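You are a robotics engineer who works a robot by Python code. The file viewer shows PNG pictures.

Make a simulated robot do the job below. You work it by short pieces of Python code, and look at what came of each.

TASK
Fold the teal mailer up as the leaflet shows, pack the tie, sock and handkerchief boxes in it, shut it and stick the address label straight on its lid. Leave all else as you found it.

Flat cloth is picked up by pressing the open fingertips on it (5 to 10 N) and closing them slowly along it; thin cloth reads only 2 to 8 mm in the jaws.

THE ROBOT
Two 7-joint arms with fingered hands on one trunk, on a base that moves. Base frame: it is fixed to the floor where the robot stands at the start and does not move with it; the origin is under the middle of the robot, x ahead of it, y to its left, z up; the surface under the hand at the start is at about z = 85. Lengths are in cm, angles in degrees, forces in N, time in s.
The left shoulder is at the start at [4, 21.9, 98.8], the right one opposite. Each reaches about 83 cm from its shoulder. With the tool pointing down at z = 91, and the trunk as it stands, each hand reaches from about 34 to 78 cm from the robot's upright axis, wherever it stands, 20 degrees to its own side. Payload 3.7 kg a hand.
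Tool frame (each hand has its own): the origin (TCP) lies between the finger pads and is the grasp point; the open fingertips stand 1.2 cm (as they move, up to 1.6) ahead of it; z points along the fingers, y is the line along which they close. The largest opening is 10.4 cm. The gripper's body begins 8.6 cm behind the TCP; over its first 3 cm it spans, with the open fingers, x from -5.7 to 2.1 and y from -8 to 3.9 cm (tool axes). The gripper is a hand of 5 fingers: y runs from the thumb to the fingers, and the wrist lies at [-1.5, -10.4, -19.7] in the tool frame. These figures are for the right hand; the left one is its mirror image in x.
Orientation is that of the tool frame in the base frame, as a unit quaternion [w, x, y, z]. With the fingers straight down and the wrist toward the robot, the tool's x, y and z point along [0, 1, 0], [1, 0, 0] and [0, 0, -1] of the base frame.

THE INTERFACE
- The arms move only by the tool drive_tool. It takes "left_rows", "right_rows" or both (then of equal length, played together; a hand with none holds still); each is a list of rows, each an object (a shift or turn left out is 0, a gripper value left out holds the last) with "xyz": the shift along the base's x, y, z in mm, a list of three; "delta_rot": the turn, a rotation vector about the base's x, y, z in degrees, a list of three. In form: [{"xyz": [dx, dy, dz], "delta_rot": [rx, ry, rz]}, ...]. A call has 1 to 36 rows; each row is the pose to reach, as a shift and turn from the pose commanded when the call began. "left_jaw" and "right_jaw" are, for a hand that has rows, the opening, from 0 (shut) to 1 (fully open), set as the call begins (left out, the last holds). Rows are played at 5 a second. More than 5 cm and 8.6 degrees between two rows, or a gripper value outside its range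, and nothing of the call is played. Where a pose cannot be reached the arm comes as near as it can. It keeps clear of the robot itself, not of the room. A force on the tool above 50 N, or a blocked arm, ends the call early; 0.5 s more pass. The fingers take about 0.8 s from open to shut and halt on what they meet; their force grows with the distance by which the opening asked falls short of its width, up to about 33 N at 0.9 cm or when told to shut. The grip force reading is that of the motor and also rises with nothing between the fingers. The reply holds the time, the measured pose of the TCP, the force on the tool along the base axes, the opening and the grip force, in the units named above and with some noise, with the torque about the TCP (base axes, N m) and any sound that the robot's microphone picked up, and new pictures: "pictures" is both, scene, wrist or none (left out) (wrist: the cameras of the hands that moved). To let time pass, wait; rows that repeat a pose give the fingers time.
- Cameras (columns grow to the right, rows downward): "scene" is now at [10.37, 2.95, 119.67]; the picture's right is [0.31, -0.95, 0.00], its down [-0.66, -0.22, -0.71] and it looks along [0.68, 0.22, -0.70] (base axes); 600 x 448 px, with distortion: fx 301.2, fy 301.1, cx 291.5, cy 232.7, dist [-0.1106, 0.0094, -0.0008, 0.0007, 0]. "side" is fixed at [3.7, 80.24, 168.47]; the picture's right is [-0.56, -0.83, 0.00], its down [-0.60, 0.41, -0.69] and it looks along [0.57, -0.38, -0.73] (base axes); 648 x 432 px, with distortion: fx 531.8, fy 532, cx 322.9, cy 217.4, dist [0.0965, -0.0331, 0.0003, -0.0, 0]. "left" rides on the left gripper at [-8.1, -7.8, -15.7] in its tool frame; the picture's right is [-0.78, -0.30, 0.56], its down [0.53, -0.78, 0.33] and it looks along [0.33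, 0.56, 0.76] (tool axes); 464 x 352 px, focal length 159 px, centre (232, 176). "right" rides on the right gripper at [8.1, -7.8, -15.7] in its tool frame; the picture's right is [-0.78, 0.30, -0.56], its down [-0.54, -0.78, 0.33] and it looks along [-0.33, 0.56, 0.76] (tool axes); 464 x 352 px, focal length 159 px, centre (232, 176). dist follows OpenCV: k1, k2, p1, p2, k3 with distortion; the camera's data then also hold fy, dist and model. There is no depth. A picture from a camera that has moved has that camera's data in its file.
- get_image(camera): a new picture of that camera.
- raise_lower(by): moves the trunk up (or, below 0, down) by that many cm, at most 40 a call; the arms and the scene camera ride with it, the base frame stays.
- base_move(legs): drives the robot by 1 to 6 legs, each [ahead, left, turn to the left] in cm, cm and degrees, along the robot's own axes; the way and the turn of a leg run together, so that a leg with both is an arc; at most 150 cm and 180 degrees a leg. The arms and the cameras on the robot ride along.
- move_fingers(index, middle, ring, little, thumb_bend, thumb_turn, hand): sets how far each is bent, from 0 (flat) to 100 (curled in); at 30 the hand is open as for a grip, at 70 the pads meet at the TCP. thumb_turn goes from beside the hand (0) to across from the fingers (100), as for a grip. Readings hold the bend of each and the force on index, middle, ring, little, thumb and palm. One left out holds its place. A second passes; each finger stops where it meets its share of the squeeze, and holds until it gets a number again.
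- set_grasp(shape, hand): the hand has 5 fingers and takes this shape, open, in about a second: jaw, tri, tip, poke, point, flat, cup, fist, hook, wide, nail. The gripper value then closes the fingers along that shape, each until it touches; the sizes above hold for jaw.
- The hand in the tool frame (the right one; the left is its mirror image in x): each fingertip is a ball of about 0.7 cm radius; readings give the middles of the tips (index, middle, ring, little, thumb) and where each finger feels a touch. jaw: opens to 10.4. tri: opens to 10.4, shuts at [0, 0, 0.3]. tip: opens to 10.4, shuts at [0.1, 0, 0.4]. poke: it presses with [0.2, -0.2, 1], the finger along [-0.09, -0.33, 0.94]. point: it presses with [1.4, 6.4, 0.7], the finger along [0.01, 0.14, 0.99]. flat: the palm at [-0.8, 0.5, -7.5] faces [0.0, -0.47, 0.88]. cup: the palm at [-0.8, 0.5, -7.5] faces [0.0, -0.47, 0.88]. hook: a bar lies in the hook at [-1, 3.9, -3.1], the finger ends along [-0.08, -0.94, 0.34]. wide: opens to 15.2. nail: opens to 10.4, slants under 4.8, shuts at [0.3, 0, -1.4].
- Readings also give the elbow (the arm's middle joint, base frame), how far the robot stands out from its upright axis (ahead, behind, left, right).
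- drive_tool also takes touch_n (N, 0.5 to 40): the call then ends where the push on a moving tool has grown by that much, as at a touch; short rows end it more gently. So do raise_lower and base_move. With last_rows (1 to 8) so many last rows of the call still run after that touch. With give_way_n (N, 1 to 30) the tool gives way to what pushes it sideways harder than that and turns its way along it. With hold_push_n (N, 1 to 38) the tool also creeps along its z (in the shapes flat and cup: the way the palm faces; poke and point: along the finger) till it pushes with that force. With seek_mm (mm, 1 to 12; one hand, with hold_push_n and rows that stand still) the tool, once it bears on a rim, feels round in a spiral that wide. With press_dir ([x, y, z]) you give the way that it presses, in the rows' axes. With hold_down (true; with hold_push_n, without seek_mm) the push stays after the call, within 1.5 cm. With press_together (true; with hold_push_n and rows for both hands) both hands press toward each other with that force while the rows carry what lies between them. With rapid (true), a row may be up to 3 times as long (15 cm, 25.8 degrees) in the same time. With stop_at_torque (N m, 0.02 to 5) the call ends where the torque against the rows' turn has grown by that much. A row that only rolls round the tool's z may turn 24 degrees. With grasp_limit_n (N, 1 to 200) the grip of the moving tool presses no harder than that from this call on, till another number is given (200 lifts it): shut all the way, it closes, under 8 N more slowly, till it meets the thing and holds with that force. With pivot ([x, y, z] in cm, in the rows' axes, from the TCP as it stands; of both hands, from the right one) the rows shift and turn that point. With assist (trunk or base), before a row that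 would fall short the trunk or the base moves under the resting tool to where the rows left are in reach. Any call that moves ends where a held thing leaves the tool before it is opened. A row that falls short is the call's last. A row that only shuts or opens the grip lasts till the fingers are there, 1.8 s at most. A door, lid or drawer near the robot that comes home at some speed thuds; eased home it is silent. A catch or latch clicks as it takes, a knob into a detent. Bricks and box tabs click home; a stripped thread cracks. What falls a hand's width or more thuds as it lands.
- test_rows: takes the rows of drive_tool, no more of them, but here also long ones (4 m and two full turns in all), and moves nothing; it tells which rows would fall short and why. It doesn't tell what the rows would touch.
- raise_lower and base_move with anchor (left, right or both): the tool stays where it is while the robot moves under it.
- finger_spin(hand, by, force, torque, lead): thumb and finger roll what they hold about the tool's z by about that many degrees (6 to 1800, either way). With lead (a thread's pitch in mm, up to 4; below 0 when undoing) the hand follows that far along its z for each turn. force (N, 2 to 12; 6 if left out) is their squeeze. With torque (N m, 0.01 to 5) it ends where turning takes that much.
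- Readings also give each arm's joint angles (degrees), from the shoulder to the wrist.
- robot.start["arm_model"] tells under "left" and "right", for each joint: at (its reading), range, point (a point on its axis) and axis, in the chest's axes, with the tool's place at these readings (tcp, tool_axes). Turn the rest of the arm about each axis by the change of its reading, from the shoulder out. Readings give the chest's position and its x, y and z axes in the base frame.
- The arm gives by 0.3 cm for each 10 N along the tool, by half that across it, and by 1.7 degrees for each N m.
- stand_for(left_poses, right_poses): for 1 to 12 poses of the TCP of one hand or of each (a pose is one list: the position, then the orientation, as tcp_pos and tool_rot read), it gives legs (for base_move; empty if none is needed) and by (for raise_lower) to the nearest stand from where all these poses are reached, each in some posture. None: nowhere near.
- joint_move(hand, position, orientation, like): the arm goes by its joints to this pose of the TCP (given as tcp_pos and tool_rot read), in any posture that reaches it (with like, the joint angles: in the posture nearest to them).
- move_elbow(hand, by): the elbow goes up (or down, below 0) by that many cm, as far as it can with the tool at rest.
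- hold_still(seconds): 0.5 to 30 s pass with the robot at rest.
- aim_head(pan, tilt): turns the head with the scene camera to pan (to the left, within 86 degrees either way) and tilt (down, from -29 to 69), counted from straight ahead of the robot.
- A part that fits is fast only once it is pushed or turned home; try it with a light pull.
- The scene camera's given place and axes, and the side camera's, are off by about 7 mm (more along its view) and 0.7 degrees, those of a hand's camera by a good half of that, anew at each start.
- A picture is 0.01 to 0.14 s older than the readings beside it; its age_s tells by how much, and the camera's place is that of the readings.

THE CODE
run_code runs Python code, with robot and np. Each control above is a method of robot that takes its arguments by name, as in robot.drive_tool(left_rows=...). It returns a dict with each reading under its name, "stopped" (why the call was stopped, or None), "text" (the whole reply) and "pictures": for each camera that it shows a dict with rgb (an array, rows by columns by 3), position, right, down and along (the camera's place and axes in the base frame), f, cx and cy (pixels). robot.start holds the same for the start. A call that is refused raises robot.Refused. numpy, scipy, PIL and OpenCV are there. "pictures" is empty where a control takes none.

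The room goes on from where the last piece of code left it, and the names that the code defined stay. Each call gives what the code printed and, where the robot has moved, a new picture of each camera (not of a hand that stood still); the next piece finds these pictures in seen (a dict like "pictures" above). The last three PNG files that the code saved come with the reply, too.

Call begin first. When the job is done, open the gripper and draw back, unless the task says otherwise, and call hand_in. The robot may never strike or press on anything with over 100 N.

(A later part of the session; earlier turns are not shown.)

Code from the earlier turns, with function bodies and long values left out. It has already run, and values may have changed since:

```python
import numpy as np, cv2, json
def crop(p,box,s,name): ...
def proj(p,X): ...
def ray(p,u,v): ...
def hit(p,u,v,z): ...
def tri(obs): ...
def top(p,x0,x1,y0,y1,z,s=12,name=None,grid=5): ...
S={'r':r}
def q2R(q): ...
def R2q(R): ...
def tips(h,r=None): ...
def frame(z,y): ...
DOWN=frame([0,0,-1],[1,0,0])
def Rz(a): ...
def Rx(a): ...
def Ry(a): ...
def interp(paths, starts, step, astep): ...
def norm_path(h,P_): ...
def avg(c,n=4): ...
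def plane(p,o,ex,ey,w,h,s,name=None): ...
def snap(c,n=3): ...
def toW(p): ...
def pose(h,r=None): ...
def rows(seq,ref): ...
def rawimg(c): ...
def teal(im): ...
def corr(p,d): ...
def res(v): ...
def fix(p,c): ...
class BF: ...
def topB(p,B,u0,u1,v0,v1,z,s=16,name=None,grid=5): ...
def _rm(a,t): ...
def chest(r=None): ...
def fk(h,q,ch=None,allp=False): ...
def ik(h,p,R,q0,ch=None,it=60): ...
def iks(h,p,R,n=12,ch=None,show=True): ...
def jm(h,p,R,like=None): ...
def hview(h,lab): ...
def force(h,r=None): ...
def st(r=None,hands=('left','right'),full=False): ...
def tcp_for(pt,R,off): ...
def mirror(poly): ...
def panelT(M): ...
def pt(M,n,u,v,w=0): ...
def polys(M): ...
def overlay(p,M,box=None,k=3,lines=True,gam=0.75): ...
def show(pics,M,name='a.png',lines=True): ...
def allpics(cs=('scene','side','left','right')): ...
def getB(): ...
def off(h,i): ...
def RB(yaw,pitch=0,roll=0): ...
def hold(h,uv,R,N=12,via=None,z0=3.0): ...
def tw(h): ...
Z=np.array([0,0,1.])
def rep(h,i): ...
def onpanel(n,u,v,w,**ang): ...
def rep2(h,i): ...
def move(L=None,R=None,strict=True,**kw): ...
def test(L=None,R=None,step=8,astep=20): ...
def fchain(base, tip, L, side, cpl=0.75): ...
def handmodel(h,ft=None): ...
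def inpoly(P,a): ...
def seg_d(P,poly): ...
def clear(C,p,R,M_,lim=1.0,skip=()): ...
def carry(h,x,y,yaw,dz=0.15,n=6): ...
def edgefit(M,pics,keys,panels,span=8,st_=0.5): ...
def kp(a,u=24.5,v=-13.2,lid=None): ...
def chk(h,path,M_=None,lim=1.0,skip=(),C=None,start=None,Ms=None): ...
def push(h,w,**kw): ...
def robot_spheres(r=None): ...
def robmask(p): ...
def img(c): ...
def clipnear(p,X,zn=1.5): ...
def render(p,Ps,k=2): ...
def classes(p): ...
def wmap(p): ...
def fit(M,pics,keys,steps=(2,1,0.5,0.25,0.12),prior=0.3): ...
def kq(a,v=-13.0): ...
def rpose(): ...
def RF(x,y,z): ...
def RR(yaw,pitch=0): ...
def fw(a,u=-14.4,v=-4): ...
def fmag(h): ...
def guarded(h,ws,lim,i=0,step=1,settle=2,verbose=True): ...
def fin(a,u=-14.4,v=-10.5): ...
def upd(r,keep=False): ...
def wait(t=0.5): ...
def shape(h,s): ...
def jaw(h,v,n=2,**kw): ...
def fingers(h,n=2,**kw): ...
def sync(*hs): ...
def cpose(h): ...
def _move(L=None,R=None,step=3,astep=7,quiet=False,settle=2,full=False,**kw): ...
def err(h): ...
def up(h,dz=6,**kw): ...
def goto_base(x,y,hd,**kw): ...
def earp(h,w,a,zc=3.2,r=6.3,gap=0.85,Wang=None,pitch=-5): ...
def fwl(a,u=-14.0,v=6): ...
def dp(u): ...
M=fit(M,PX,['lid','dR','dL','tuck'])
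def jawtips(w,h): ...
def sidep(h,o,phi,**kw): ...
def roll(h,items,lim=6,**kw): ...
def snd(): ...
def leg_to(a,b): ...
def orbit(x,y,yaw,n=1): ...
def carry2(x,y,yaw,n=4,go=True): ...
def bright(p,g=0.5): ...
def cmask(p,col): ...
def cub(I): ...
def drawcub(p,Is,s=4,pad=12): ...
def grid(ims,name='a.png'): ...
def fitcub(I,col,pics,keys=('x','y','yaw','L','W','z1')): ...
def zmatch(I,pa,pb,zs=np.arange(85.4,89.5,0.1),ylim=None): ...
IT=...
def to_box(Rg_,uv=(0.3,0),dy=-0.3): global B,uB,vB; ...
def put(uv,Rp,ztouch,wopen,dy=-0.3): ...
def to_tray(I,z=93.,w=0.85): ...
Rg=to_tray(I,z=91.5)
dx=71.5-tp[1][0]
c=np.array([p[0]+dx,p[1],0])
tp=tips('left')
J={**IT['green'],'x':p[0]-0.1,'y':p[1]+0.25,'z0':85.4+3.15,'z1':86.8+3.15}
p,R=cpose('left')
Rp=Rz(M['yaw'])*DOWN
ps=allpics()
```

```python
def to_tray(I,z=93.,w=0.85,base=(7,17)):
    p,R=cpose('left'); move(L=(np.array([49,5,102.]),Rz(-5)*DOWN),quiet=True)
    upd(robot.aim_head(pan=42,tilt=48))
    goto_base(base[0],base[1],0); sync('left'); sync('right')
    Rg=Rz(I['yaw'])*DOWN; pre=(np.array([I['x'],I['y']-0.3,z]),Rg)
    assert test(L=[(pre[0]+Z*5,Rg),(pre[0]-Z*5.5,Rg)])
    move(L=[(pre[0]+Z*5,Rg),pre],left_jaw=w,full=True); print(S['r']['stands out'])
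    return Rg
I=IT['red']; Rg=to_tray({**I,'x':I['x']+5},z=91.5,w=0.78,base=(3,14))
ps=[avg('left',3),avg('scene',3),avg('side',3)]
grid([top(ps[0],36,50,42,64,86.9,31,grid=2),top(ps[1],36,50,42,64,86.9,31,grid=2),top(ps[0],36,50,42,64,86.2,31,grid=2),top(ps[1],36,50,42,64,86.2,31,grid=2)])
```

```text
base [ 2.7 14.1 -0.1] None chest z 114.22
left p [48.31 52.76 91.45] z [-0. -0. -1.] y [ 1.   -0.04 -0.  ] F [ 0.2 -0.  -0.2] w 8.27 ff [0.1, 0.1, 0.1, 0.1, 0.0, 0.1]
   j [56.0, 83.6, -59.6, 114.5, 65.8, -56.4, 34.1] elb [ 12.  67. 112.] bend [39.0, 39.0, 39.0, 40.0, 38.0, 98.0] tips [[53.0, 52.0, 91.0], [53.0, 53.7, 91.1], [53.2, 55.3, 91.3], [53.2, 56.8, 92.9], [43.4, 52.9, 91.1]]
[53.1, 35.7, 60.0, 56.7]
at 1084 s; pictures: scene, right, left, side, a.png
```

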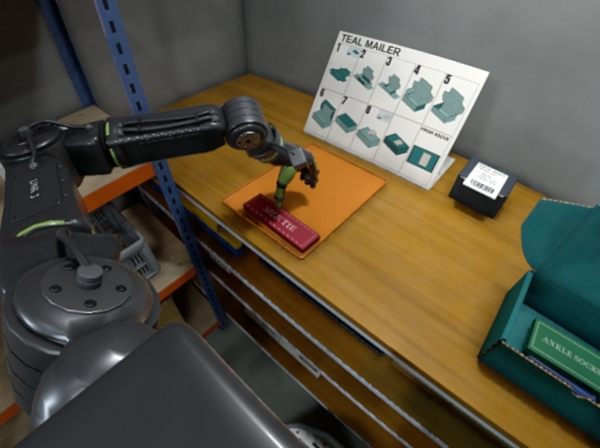

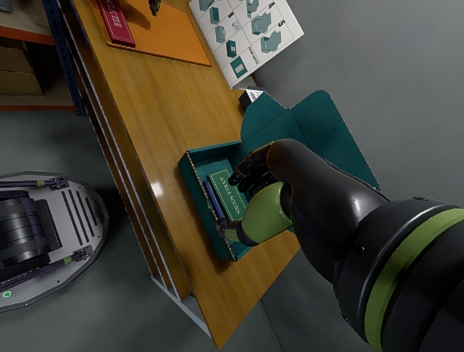

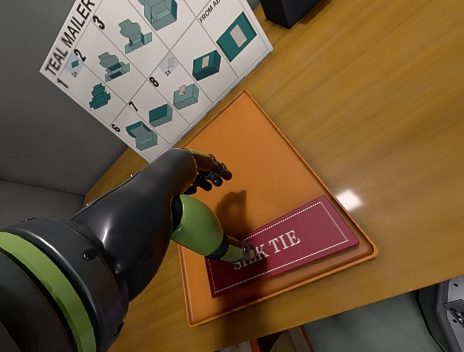

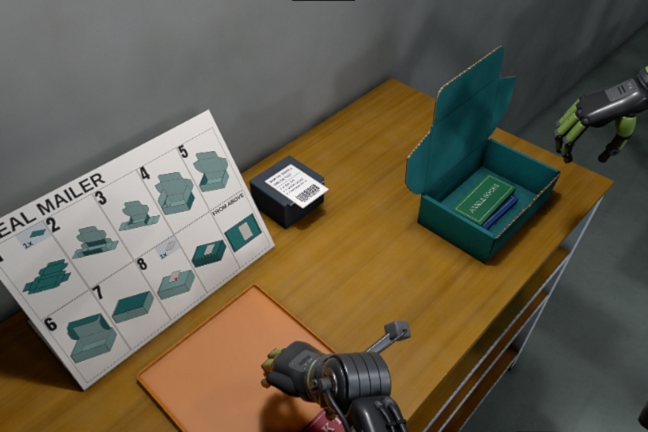

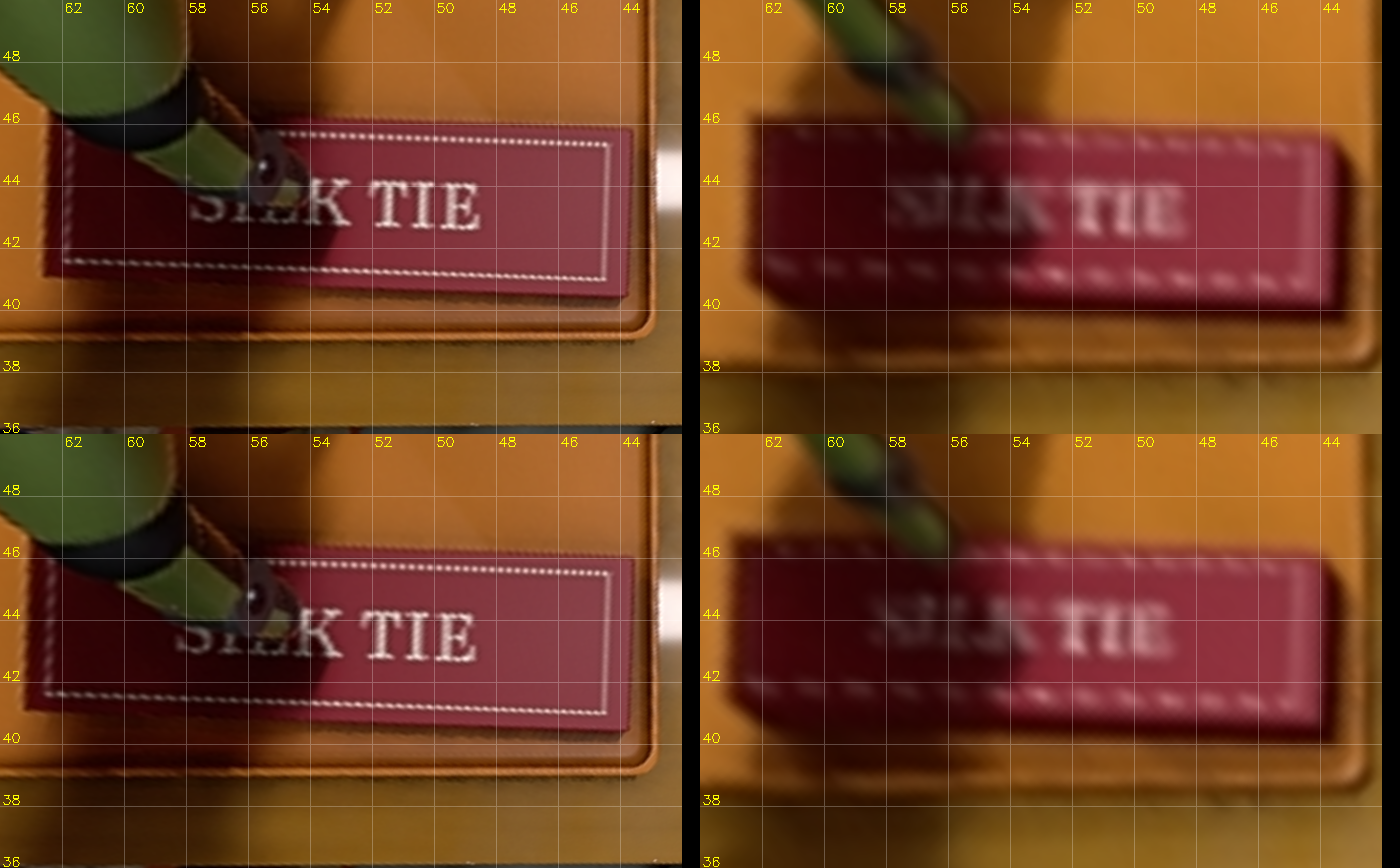

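```python
IT['red'].update(x=43.5,y=53.1,W=5.5,L=18.8)
p,R=cpose('left'); tp=tips('left'); c=np.array([p[0]+39.95-tp[4][0],p[1]+52.95-tp[4][1],0])
move(L=[(c+Z*91,Rg),(c+Z*88.7,Rg)],settle=3,full=True); print(S['r']['stands out'])
tp=np.mean([tips('left'),(wait(0.5),tips('left'))[1]],0); c[0]+=39.98-tp[4][0]
okk=True
for z in (88.1,87.7,87.4,87.1,86.9):
    move(L=(c+Z*z,Rg),settle=2,quiet=True); print(z,tips('left')[4],force('left').round(1),S['r']['left_finger forces'])
    if fmag('left')>1.3: okk=False; break
if okk:
    c[0]+=1.0
    move(L=[(c+Z*86.9,Rg),(c+Z*86.65,Rg)],step=0.4,settle=2,quiet=True); print(force('left').round(1))
    jaw('left',0.3,7,grasp_limit_n=13); st(hands=('left',),full=True)
```

```text
left p [44.99 52.9  88.69] z [-0. -0. -1.] y [ 1.   -0.04 -0.  ] F [ 0.3  0.1 -0.4] w 8.27 ff [0.1, 0.0, 0.0, 0.1, 0.0, 0.0]
   j [51.1, 89.5, -62.5, 119.9, 61.7, -49.1, 38.8] elb [  9.  68. 114.] bend [39.0, 39.0, 39.0, 40.0, 38.0, 98.0] tips [[49.6, 52.2, 88.3], [49.7, 53.8, 88.3], [49.9, 55.5, 88.6], [49.9, 56.9, 90.1], [40.1, 53.0, 88.3]]
[49.8, 35.7, 60.1, 56.7]
88.1 [39.97 52.95 87.59] [0.5 0.4 0.1] [0.0, 0.1, 0.0, 0.0, 0.0, 0.0]
87.7 [39.75 52.91 87.27] [-0.6 -0.1 -0.5] [0.0, 0.0, 0.0, 0.0, 0.0, 0.0]
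87.4 [39.86 53.01 86.95] [-0.9 -0.4  0.6] [0.0, 0.1, 0.0, 0.0, 0.4, 0.1]
87.1 [39.9  53.06 86.7 ] [-0.2  0.2  0.1] [0.0, 0.0, 0.1, 0.1, 0.3, 0.0]
86.9 [39.91 53.02 86.61] [-0.2  0.2  0.2] [0.0, 0.0, 0.0, 0.1, 0.1, 0.0]
[-0.   0.4  0.6]
  > left_touch: [[-0.75, 1.93, 0.61], [1.12, 1.72, 0.28], [2.69, 1.7, -0.07], -, [-0.08, -3.73, 0.28]]
left p [45.84 52.78 86.58] z [-0. -0. -1.] y [ 1.   -0.03 -0.  ] F [0.7 0.2 1.3] w 4.94 ff [7.9, 2.5, 2.3, 0.0, 10.6, 0.0]
   j [49.3, 86.9, -63.7, 117.5, 58.3, -47.2, 40.0] elb [ 10.  68. 112.] bend [58.0, 59.0, 59.0, 62.0, 46.0, 99.0] tips [[48.0, 52.0, 86.2], [48.2, 53.8, 86.3], [48.1, 55.4, 86.5], [47.8, 56.9, 87.8], [41.7, 52.8, 86.3]]
at 1094 s; pictures: scene, left, side
```

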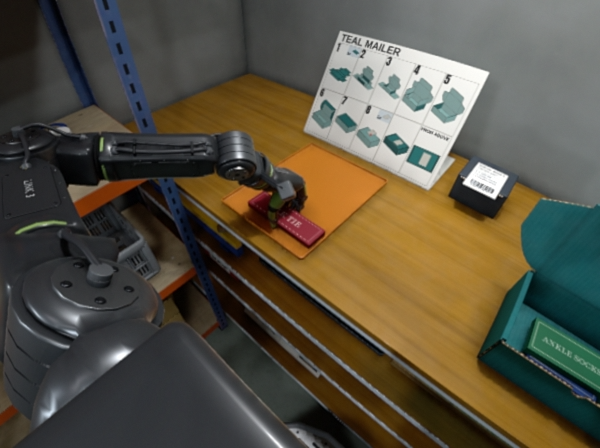

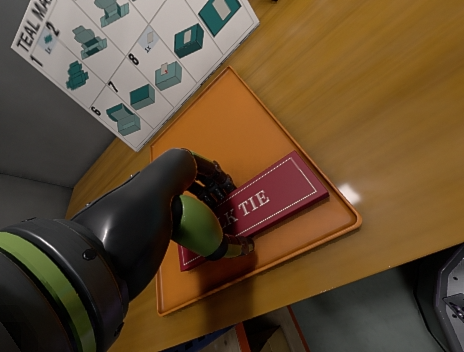

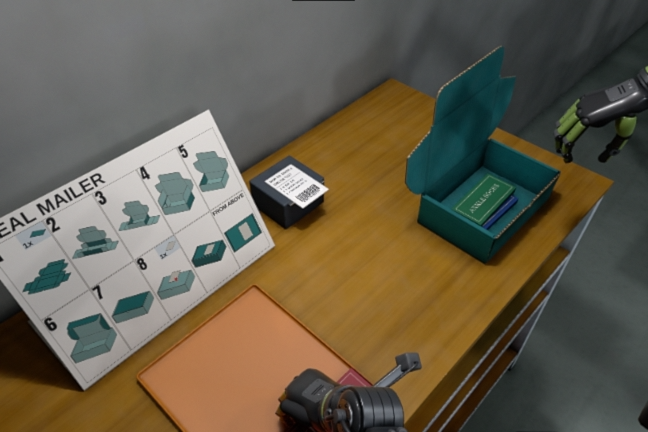

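```python
move(L=(c+Z*89.8,Rg),step=0.8,settle=4,full=True)
Rp=Rz(M['yaw']-1)*DOWN
to_box(Rp,(1.3,0))
ps=[avg(c_,2) for c_ in ('scene','side','left','right')]
p,R=pose('left'); J={**IT['red'],'x':p[0]-0.9,'y':p[1]+0.3,'yaw':M['yaw'],'z0':p[2]-1.2,'z1':p[2]+0.3}
J2={**IT['green'],'x':52.85,'y':-5.2,'yaw':1.5,'z0':86.55,'z1':88.0}
grid([drawcub(q,[J,J2],pad=30) for q in ps])
```

```text
> left_touch: [[-0.56, 1.69, 0.38], [1.11, 1.75, 0.29], [2.69, 1.67, -0.11], -, [-0.03, -3.76, 0.26]]
left p [45.8  52.73 89.67] z [-0. -0. -1.] y [ 1.   -0.04 -0.  ] F [-0.  -0.1 -0.6] w 4.86 ff [6.8, 1.9, 1.9, 0.0, 10.7, 0.0]
   j [51.9, 88.1, -60.7, 118.8, 63.3, -51.4, 37.3] elb [  9.  67. 113.] bend [59.0, 59.0, 59.0, 62.0, 46.0, 99.0] tips [[48.0, 52.1, 89.3], [48.1, 53.8, 89.4], [48.1, 55.3, 89.6], [47.8, 56.8, 90.8], [41.5, 52.9, 89.4]]
base [  6.9 -18.2   0. ] None chest z 114.48
  > left_touch: [[-0.63, 1.74, 0.32], [1.15, 1.77, 0.32], [2.73, 1.63, 0.0], -, [0.01, -3.85, 0.28]]
left p [53.72 -5.57 96.95] z [-0.  0. -1.] y [ 1.   -0.01 -0.  ] F [-0.  -0.2 -1.3] w 4.96 ff [7.2, 1.7, 1.8, 0.0, 10.9, 0.0]
   j [72.8, 40.8, -64.9, 122.5, 49.7, -97.5, 69.2] elb [ 35.  23. 108.] bend [59.0, 59.0, 59.0, 62.0, 46.0, 99.0] tips [[55.8, -6.2, 96.6], [56.0, -4.4, 96.7], [56.0, -2.9, 96.9], [55.6, -1.4, 98.2], [49.5, -5.6, 96.7]]
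at 1107 s; pictures: scene, right, left, side, a.png
```

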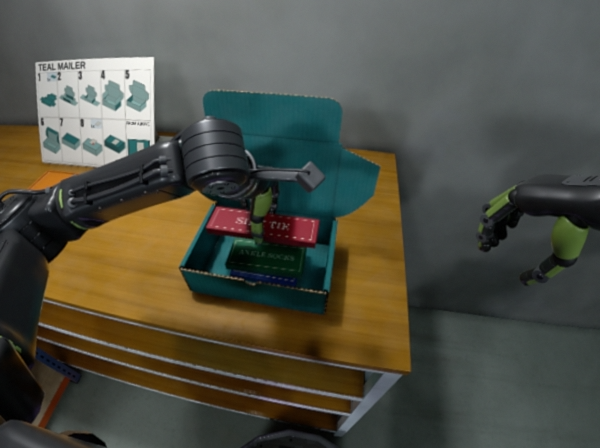

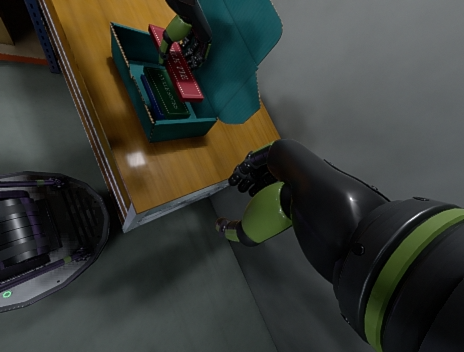

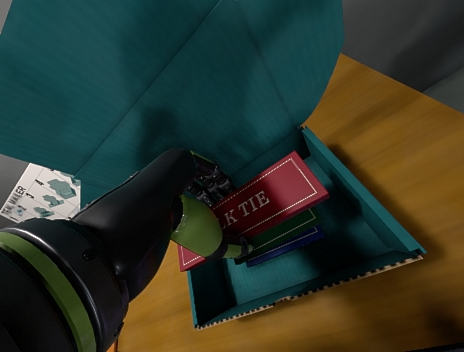

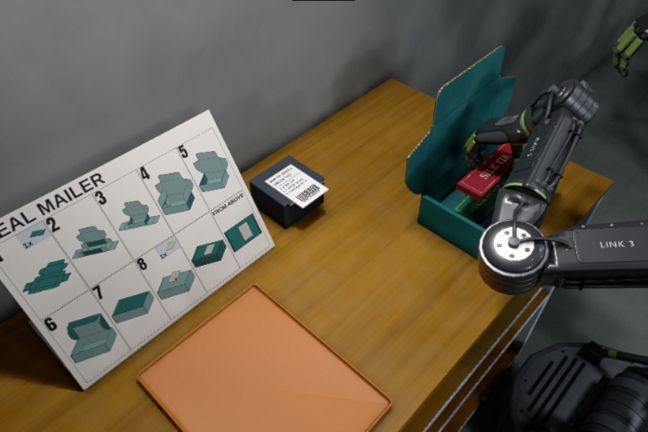

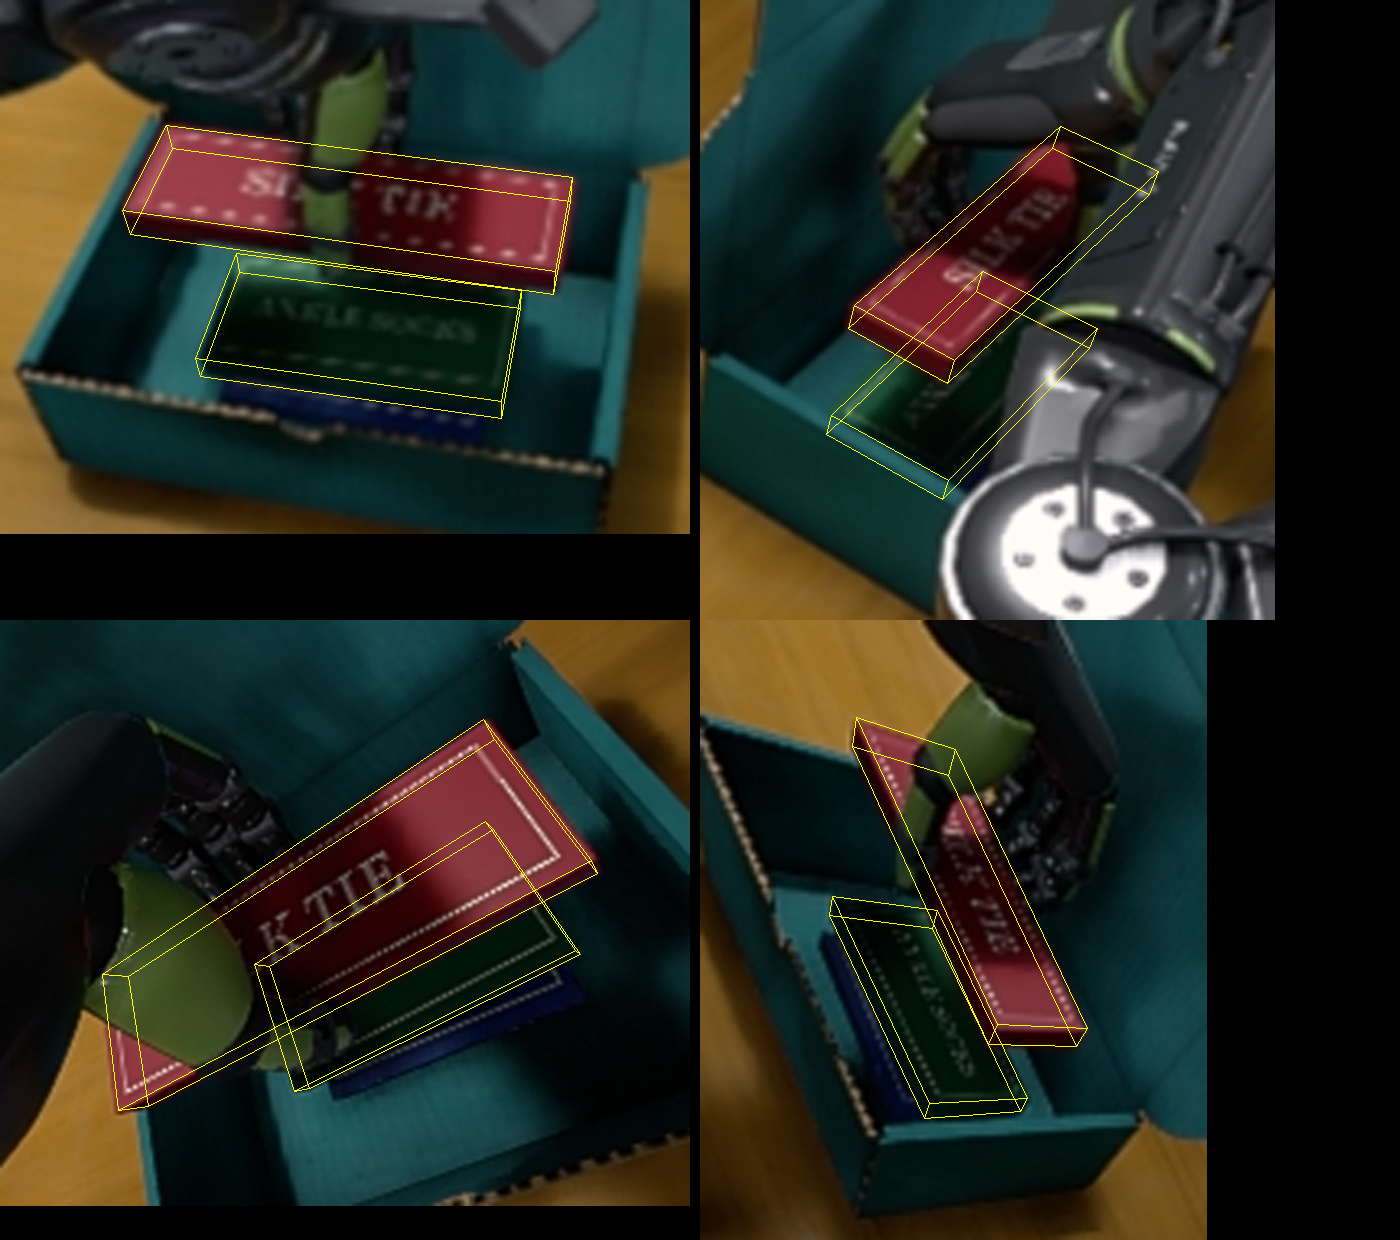

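```python
put((1.3,0),Rp,89.3,0.78)
p,R=cpose('left'); move(L=(np.array([46,22,104.]),Rz(-40)*DOWN),quiet=True)
upd(robot.aim_head(pan=0,tilt=45)); goto_base(6.0,-5.0,0); sync('left'); sync('right')
ps=[avg(c_,3) for c_ in ('scene','side','left','right')]; M2=fit(M,ps,['x','y','yaw','lid','tuck','dL','dR']); show(ps,M2,'a.png',lines=False); M.update(M2); st(full=True)
```

```text
touch [53.66 -5.44 89.39] [-1.1 -0.2  1.1]
  > left_touch: [-, [1.07, 6.9, -3.91], -, -, -]
left p [53.63 -5.43 89.37] z [ 0.  0. -1.] y [ 1.   -0.01  0.  ] F [-0.   0.1  0.1] w 8.37 ff [0.0, 0.9, 0.1, 0.0, 0.0, 0.0]
[]
base [ 6.2 -5.3  0.3] None chest z 114.48
{'x': 52.4, 'y': -5.3, 'yaw': 0.2, 'lid': -4.1, 'tuck': 4.4, 'dL': 0.6, 'dR': 2.1}
left p [ 45.03  35.01 104.17] z [-0. -0. -1.] y [ 0.77 -0.64  0.  ] F [ 0.   0.  -0.2] w 8.34 ff [0.1, 0.1, 0.0, 0.1, 0.0, 0.0]
   j [63.9, 93.7, -47.5, 107.7, 112.0, -71.2, -25.0] elb [ 10.  49. 116.] bend [39.0, 39.0, 39.0, 39.0, 37.0, 98.0] tips [[48.4, 31.4, 103.9], [49.3, 32.9, 103.8], [50.5, 34.1, 104.1], [51.5, 35.2, 105.7], [41.3, 38.2, 103.9]]
right p [ 41.77 -24.91 107.89] z [ 0.  0. -1.] y [0.78 0.63 0.  ] F [-0.1 -0.1  0. ] w 4.29 ff [0.1, 0.0, 0.0, 0.0, 0.0, 0.0]
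   j [65.9, 60.3, -28.1, 133.0, 91.0, -95.1, 27.0] elb [ 26. -54. 110.] bend [54.0, 54.0, 54.0, 54.0, 53.0, 100.0] tips [[43.7, -22.8, 107.6], [44.6, -24.0, 107.5], [45.8, -25.2, 107.8], [46.8, -26.3, 109.1], [39.5, -26.7, 107.5]]
at 1124 s; pictures: scene, right, left, side, a.png
```

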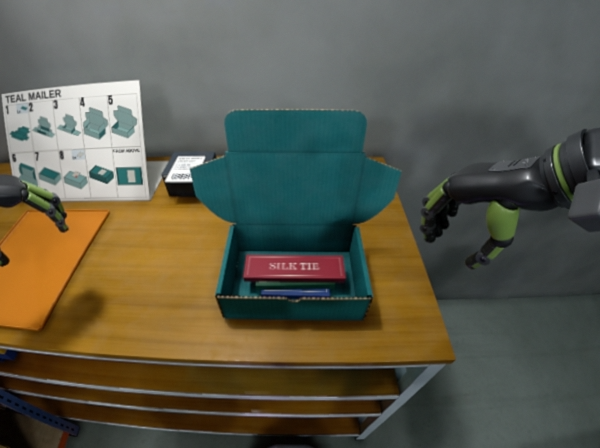

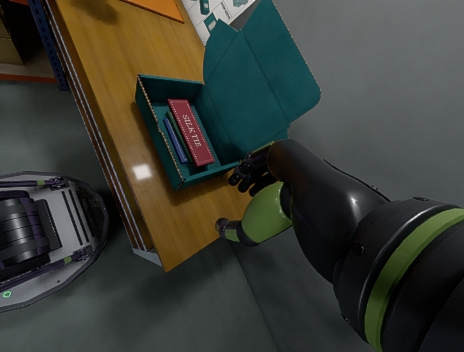

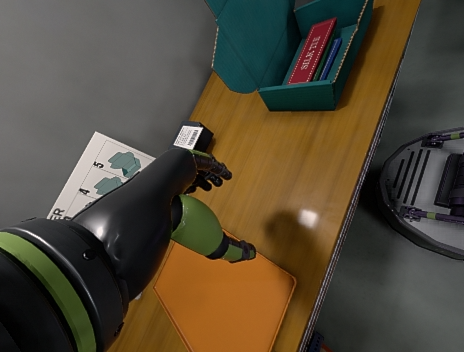

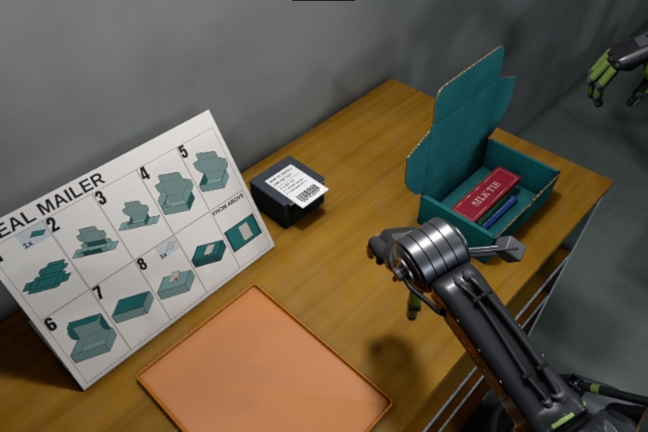

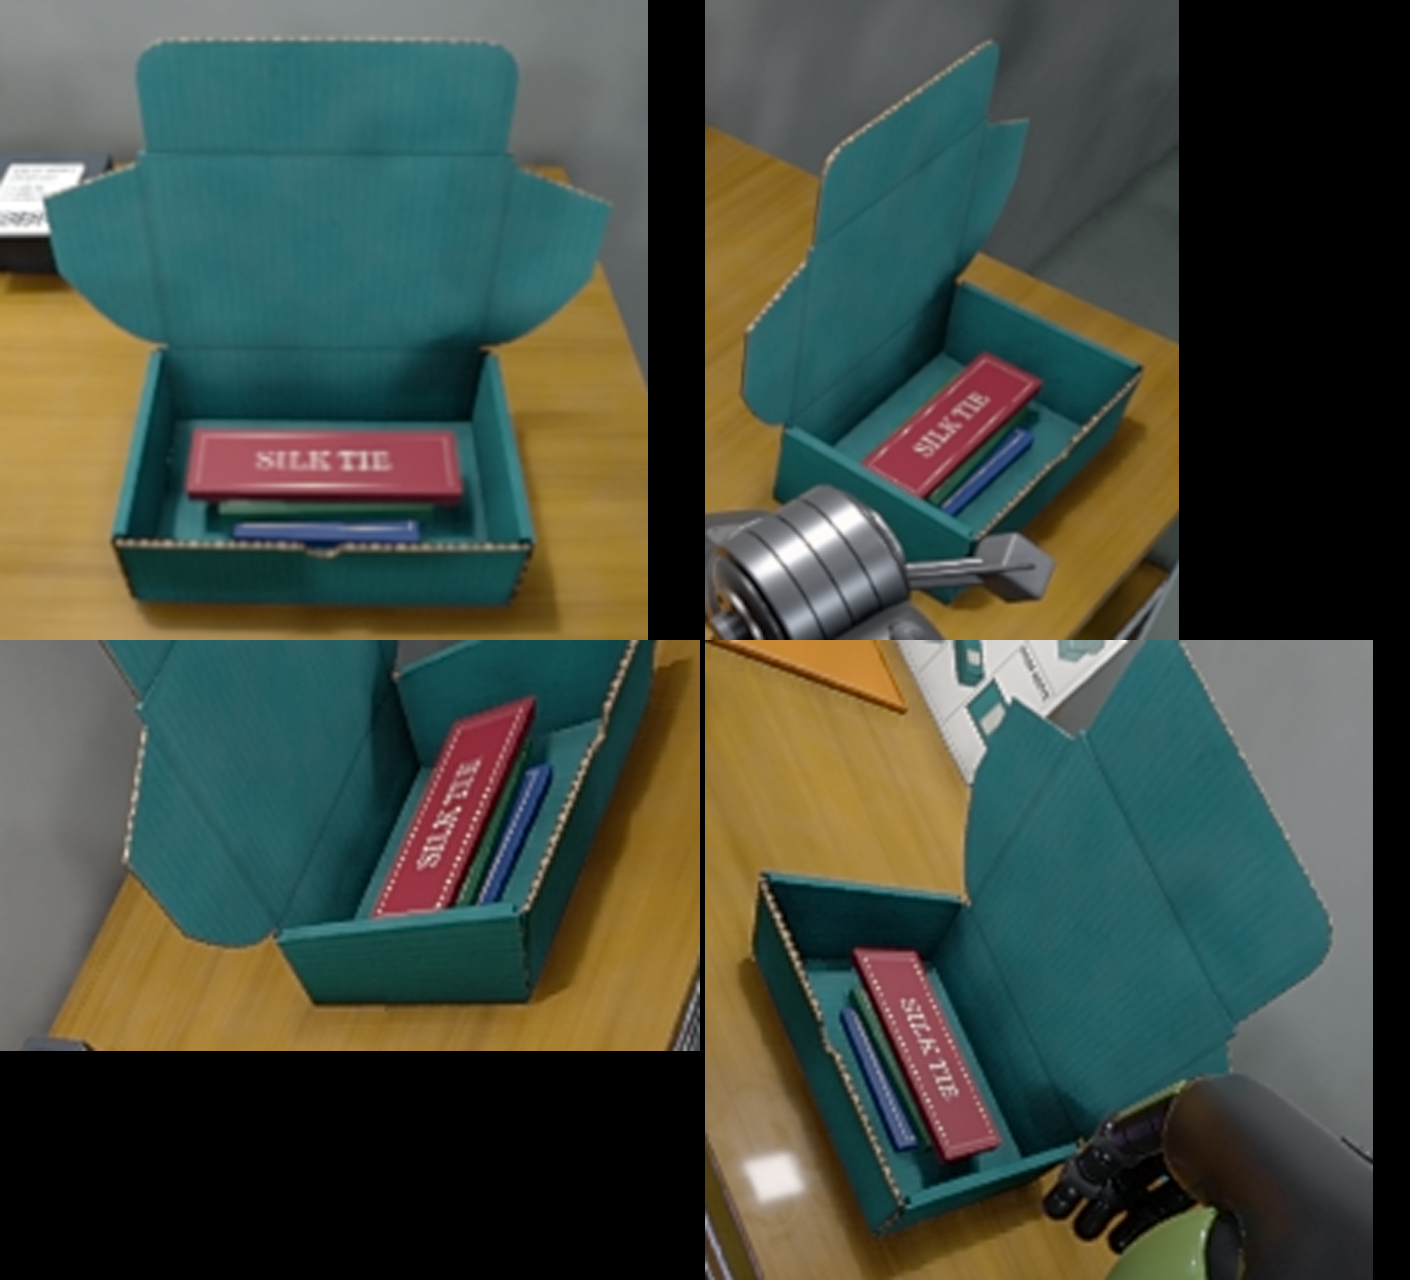

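```python
B=getB(); uB=Rz(M['yaw']).apply([1,0,0]); vB=Rz(M['yaw']).apply([0,1,0])
from scipy.spatial.transform import Rotation as Rot
def tuckp(h,th,lid,psi=30,r=5.0,ov=1.9,back=0):
    sg=1 if h=='right' else -1; ang=dict(tuck=th,lid=lid)
    P=onpanel('tuck',31.8+r,-sg*(11.15-ov),0,**ang); d=onpanel('tuck',32.8+r,-sg*(11.15-ov),0,**ang)-P; n=onpanel('tuck',31.8+r,-sg*(11.15-ov),-1,**ang)-P
    z=np.cos(np.radians(psi))*vB*sg-np.sin(np.radians(psi))*d; R=Rot.from_matrix(np.c_[np.cross(n,z),n,z])
    return (P-z*(0.35+back),R)
print(B.inv(onpanel('tuck',31.8,0,0)),B.inv(onpanel('tuck',36.8,0,-1)))
jaw('left',0.0,5,grasp_limit_n=200); jaw('right',0.35,3)
Cl=handmodel('left')
for yaw,pit in [(-45,0),(-45,15),(-30,15),(-60,15),(-30,25)]:
    R_=RB(yaw,pit); p_=tcp_for(B(0.3,0,5.25),R_,off('left',0))
    print(yaw,pit,clear(Cl,p_,R_,{**M,'tuck':110,'lid':10},3.0,skip=('base',)))
ths=[5,15,30,45,60,75,90,104]
l0=M['lid']
for psi in (30,):
    path=[tuckp('right',M['tuck'],l0,psi,back=8),tuckp('right',M['tuck'],l0,psi)]+[tuckp('right',t,l0+min(t,30)/30*5,psi) for t in ths[1:]]
    print(psi,test(R=path))
    Ms=[dict(tuck=M['tuck'],lid=l0)]*2+[dict(tuck=t,lid=l0+min(t,30)/30*5) for t in ths[1:]]
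    chk('right',path,lim=1.5,Ms=Ms)
```

```text
[ 9.68 -0.   23.71] [10.74 -0.   28.7 ]
-45 0 ['middle/lid 2.7', 'ring/lid 1.7', 'little/lid 0.9', 'palm/lid 0.6', 'palm/tuck 0.9', 'wrist/tuck -1.2']
-45 15 ['little/lid 2.5', 'palm/lid 2.3', 'palm/tuck 2.8', 'wrist/tuck 1.9']
-30 15 []
-60 15 ['little/K 2.8', 'ring/lid 2.7', 'little/lid 1.6', 'palm/lid 1.3', 'palm/tuck 2.5', 'wrist/tuck 0.3']
-30 25 ['thumb/F 2.5']
30 True
at 1130 s; pictures: scene, right, left, side
```

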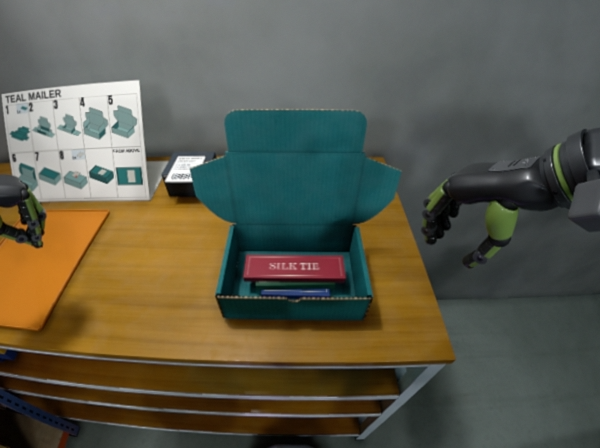

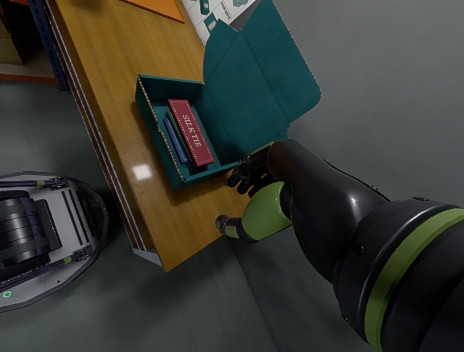

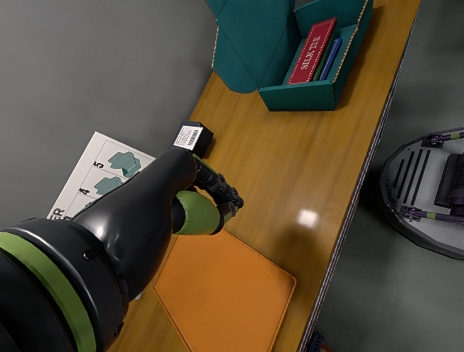

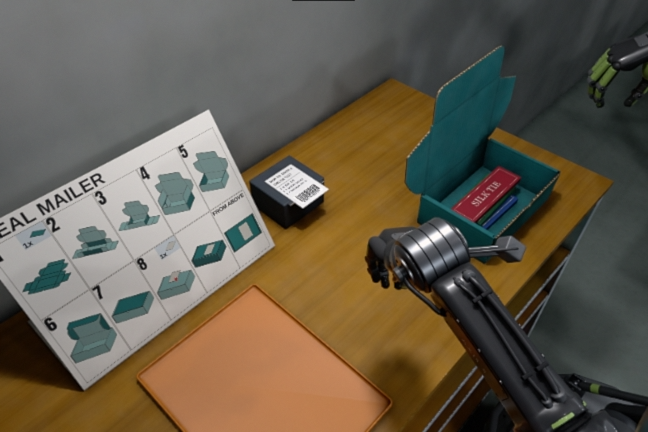

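```python
def hold2(h,uv,R,N=14,ztop=4.5,via=None):
    o=off(h,0); B=getB(); k={'left':'L','right':'R'}[h]
    pth=(via or [])+[(tcp_for(B(uv[0],uv[1],ztop+9),R,o),R),(tcp_for(B(uv[0],uv[1],ztop+2.2),R,o),R)]
    chk(h,pth,lim=1.2); assert test(**{k:pth})
    move(**{k:pth},quiet=True)
    move(**{k:(tcp_for(B(uv[0],uv[1],ztop+0.1),R,o),R)},step=0.4,touch_n=2.5,settle=0,quiet=True); assert S['r']['stopped']
    p,_=pose(h); move(**{k:(p,pose(h)[1])},hold_push_n=N,press_dir=[0,0,-1],hold_down=True,settle=8,full=True)
def unhold(h,dz=9):
    sync(h); p,R=pose(h); k={'left':'L','right':'R'}[h]
    move(**{k:(p+Z*2.5,R)},step=1.2,quiet=True); sync(h); p,R=pose(h)
    move(**{k:(p+Z*(dz-2)-uB*1.5,R)},quiet=True)
R_=RB(-35,18)
hold2('left',(0.0,-0.5),R_,via=[(np.array([46,12,104.]),R_)])
print([B.inv(t).round(1).tolist() for t in tips('left')])
p0=tuckp('right',M['tuck'],l0,back=8); p1=tuckp('right',M['tuck'],l0)
pth=[(np.array([50,-28,117.]),RB(70,45)),p0]
chk('right',pth,lim=3); assert test(R=pth+[p1])
move(R=pth,quiet=True); move(R=p1,step=1,touch_n=2.5,full=True)
ps=allpics(); show(ps,M,'a.png',lines=True)
```

```text
> left_still pressing with: 14
left p [52.46 -4.72 90.79] z [ 0.27 -0.18 -0.95] y [ 0.78 -0.54  0.32] F [ 0.4 -0.1 13.5] w 0.0 ff [0.0, 0.0, 0.0, 0.0, 0.1, 0.1]
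   j [55.4, 35.3, -69.3, 122.9, 25.4, -64.0, 49.1] elb [ 33.  34. 100.] bend [71.0, 72.0, 71.0, 71.0, 77.0, 100.0] tips [[52.2, -5.3, 90.6], [53.1, -4.0, 90.6], [54.4, -2.7, 90.9], [55.0, -1.3, 92.2], [53.2, -5.1, 91.3]]
[[-0.2, -0.1, 5.6], [0.7, 1.2, 5.6], [2.0, 2.6, 5.9], [2.6, 4.0, 7.2], [0.7, 0.1, 6.3]]
  > left_still pressing with: 14
right p [ 62.28 -14.78 113.83] z [-0.01  0.87 -0.5 ] y [ 1.    0.   -0.01] F [ 0.2 -0.2  0.4] w 3.43 ff [0.0, 0.0, 0.1, 0.0, 0.0, 0.0]
   j [65.1, 42.7, -37.8, 99.3, 80.8, -60.1, 65.6] elb [ 33. -48. 106.] bend [56.0, 56.0, 56.0, 56.0, 57.0, 100.0] tips [[64.8, -14.1, 114.1], [64.8, -14.9, 112.6], [64.9, -16.1, 111.5], [65.0, -18.0, 110.8], [59.7, -14.5, 113.7]]
at 1148 s; pictures: scene, right, left, side, a.png
```

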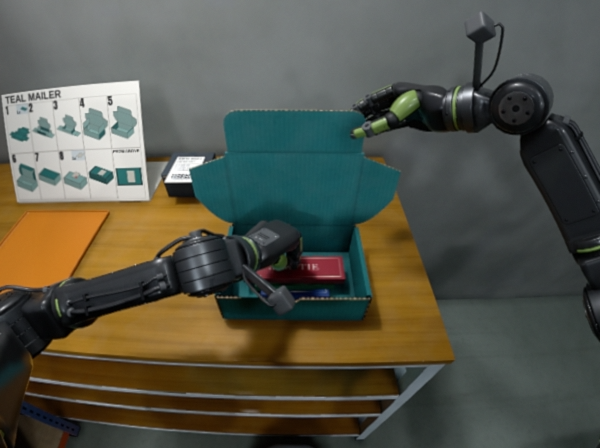

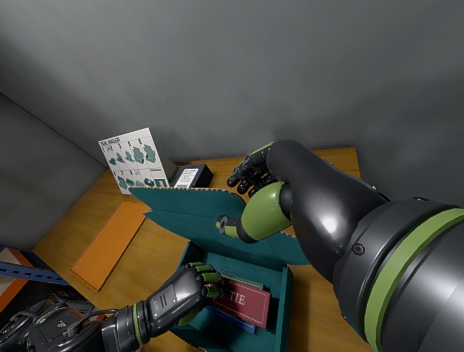

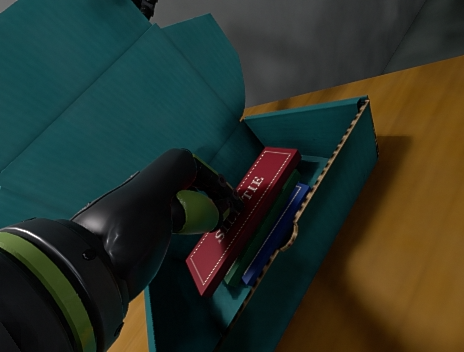

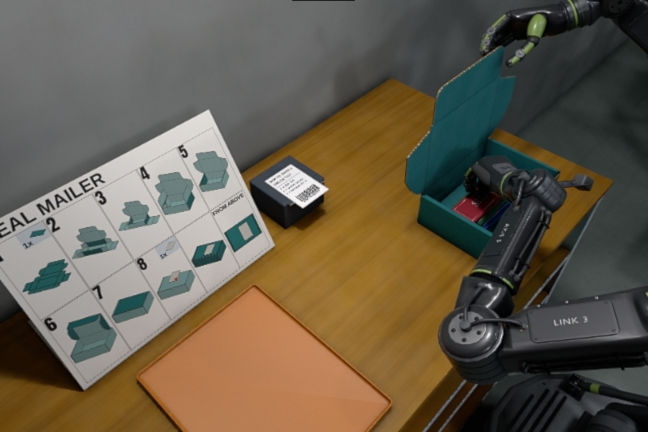

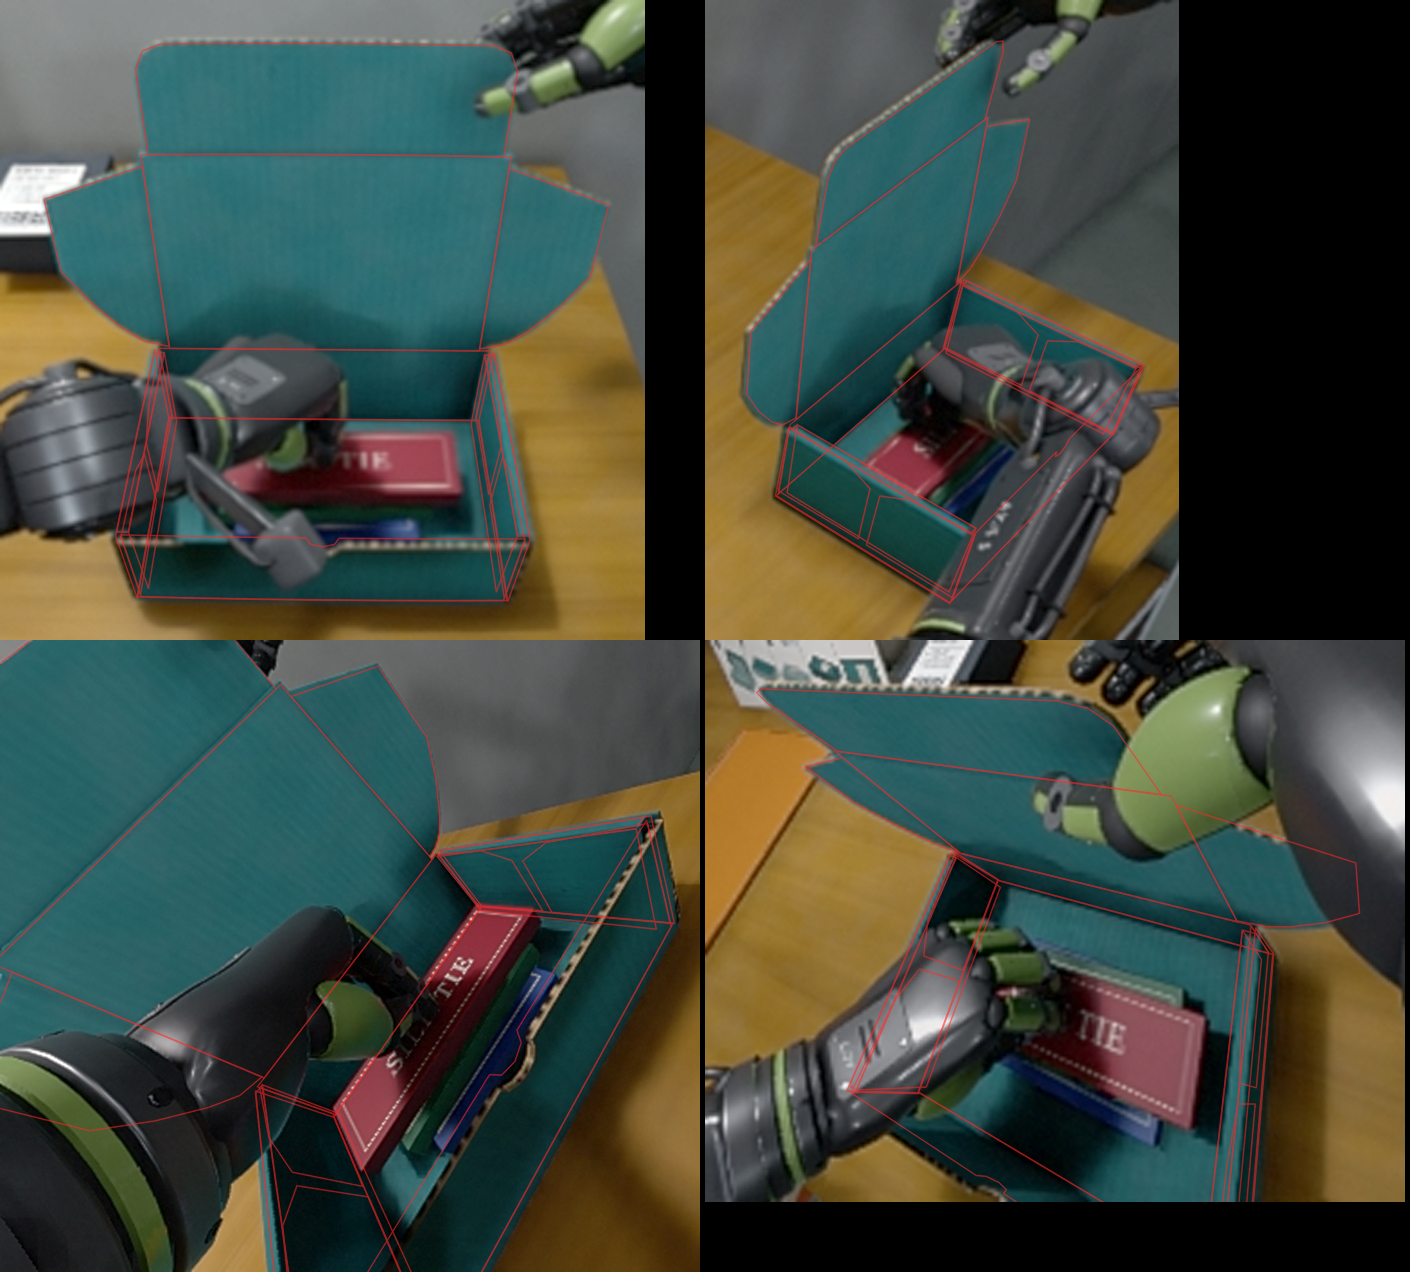

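```python
jaw('right',0.0,6,grasp_limit_n=26); st(hands=('right',))
def tstep(t,lim=16):
    l=l0+min(t,30)/30*5
    push('right',tuckp('right',t,l),step=0.6,astep=4,settle=2); M.update(tuck=t,lid=l)
    print(t,'w',S['r']['right_grip_width'],end=' '); rep2('right',4)
    return fmag('right')<lim
for t in (15,30,45):
    if not tstep(t): break
ps=allpics(); M2=fit(M,ps[:2],['lid','tuck']); show(ps,M2,'a.png',lines=True)
```

```text
> left_still pressing with: 14
  > right_touch: [[0.56, -0.04, 0.33], [-0.97, -0.08, 0.38], [-2.73, -0.19, 0.1], -, [-0.04, -0.29, 0.24]]
right p [ 62.3  -14.77 113.81] z [-0.01  0.86 -0.5 ] y [ 1.    0.01 -0.01] F [0.4 0.4 0.1] w 0.0 ff [14.2, 5.7, 5.3, 0.0, 24.7, 0.0]
15 w 0.0 [ 7.25 -9.31 28.65] F [0.2 1.2 0. ] [15.5, 5.0, 3.7, 0.0, 24.0, 0.0] None []
{'lid': 0.4, 'tuck': 7.0}
at 1152 s; pictures: scene, right, side, a.png
```

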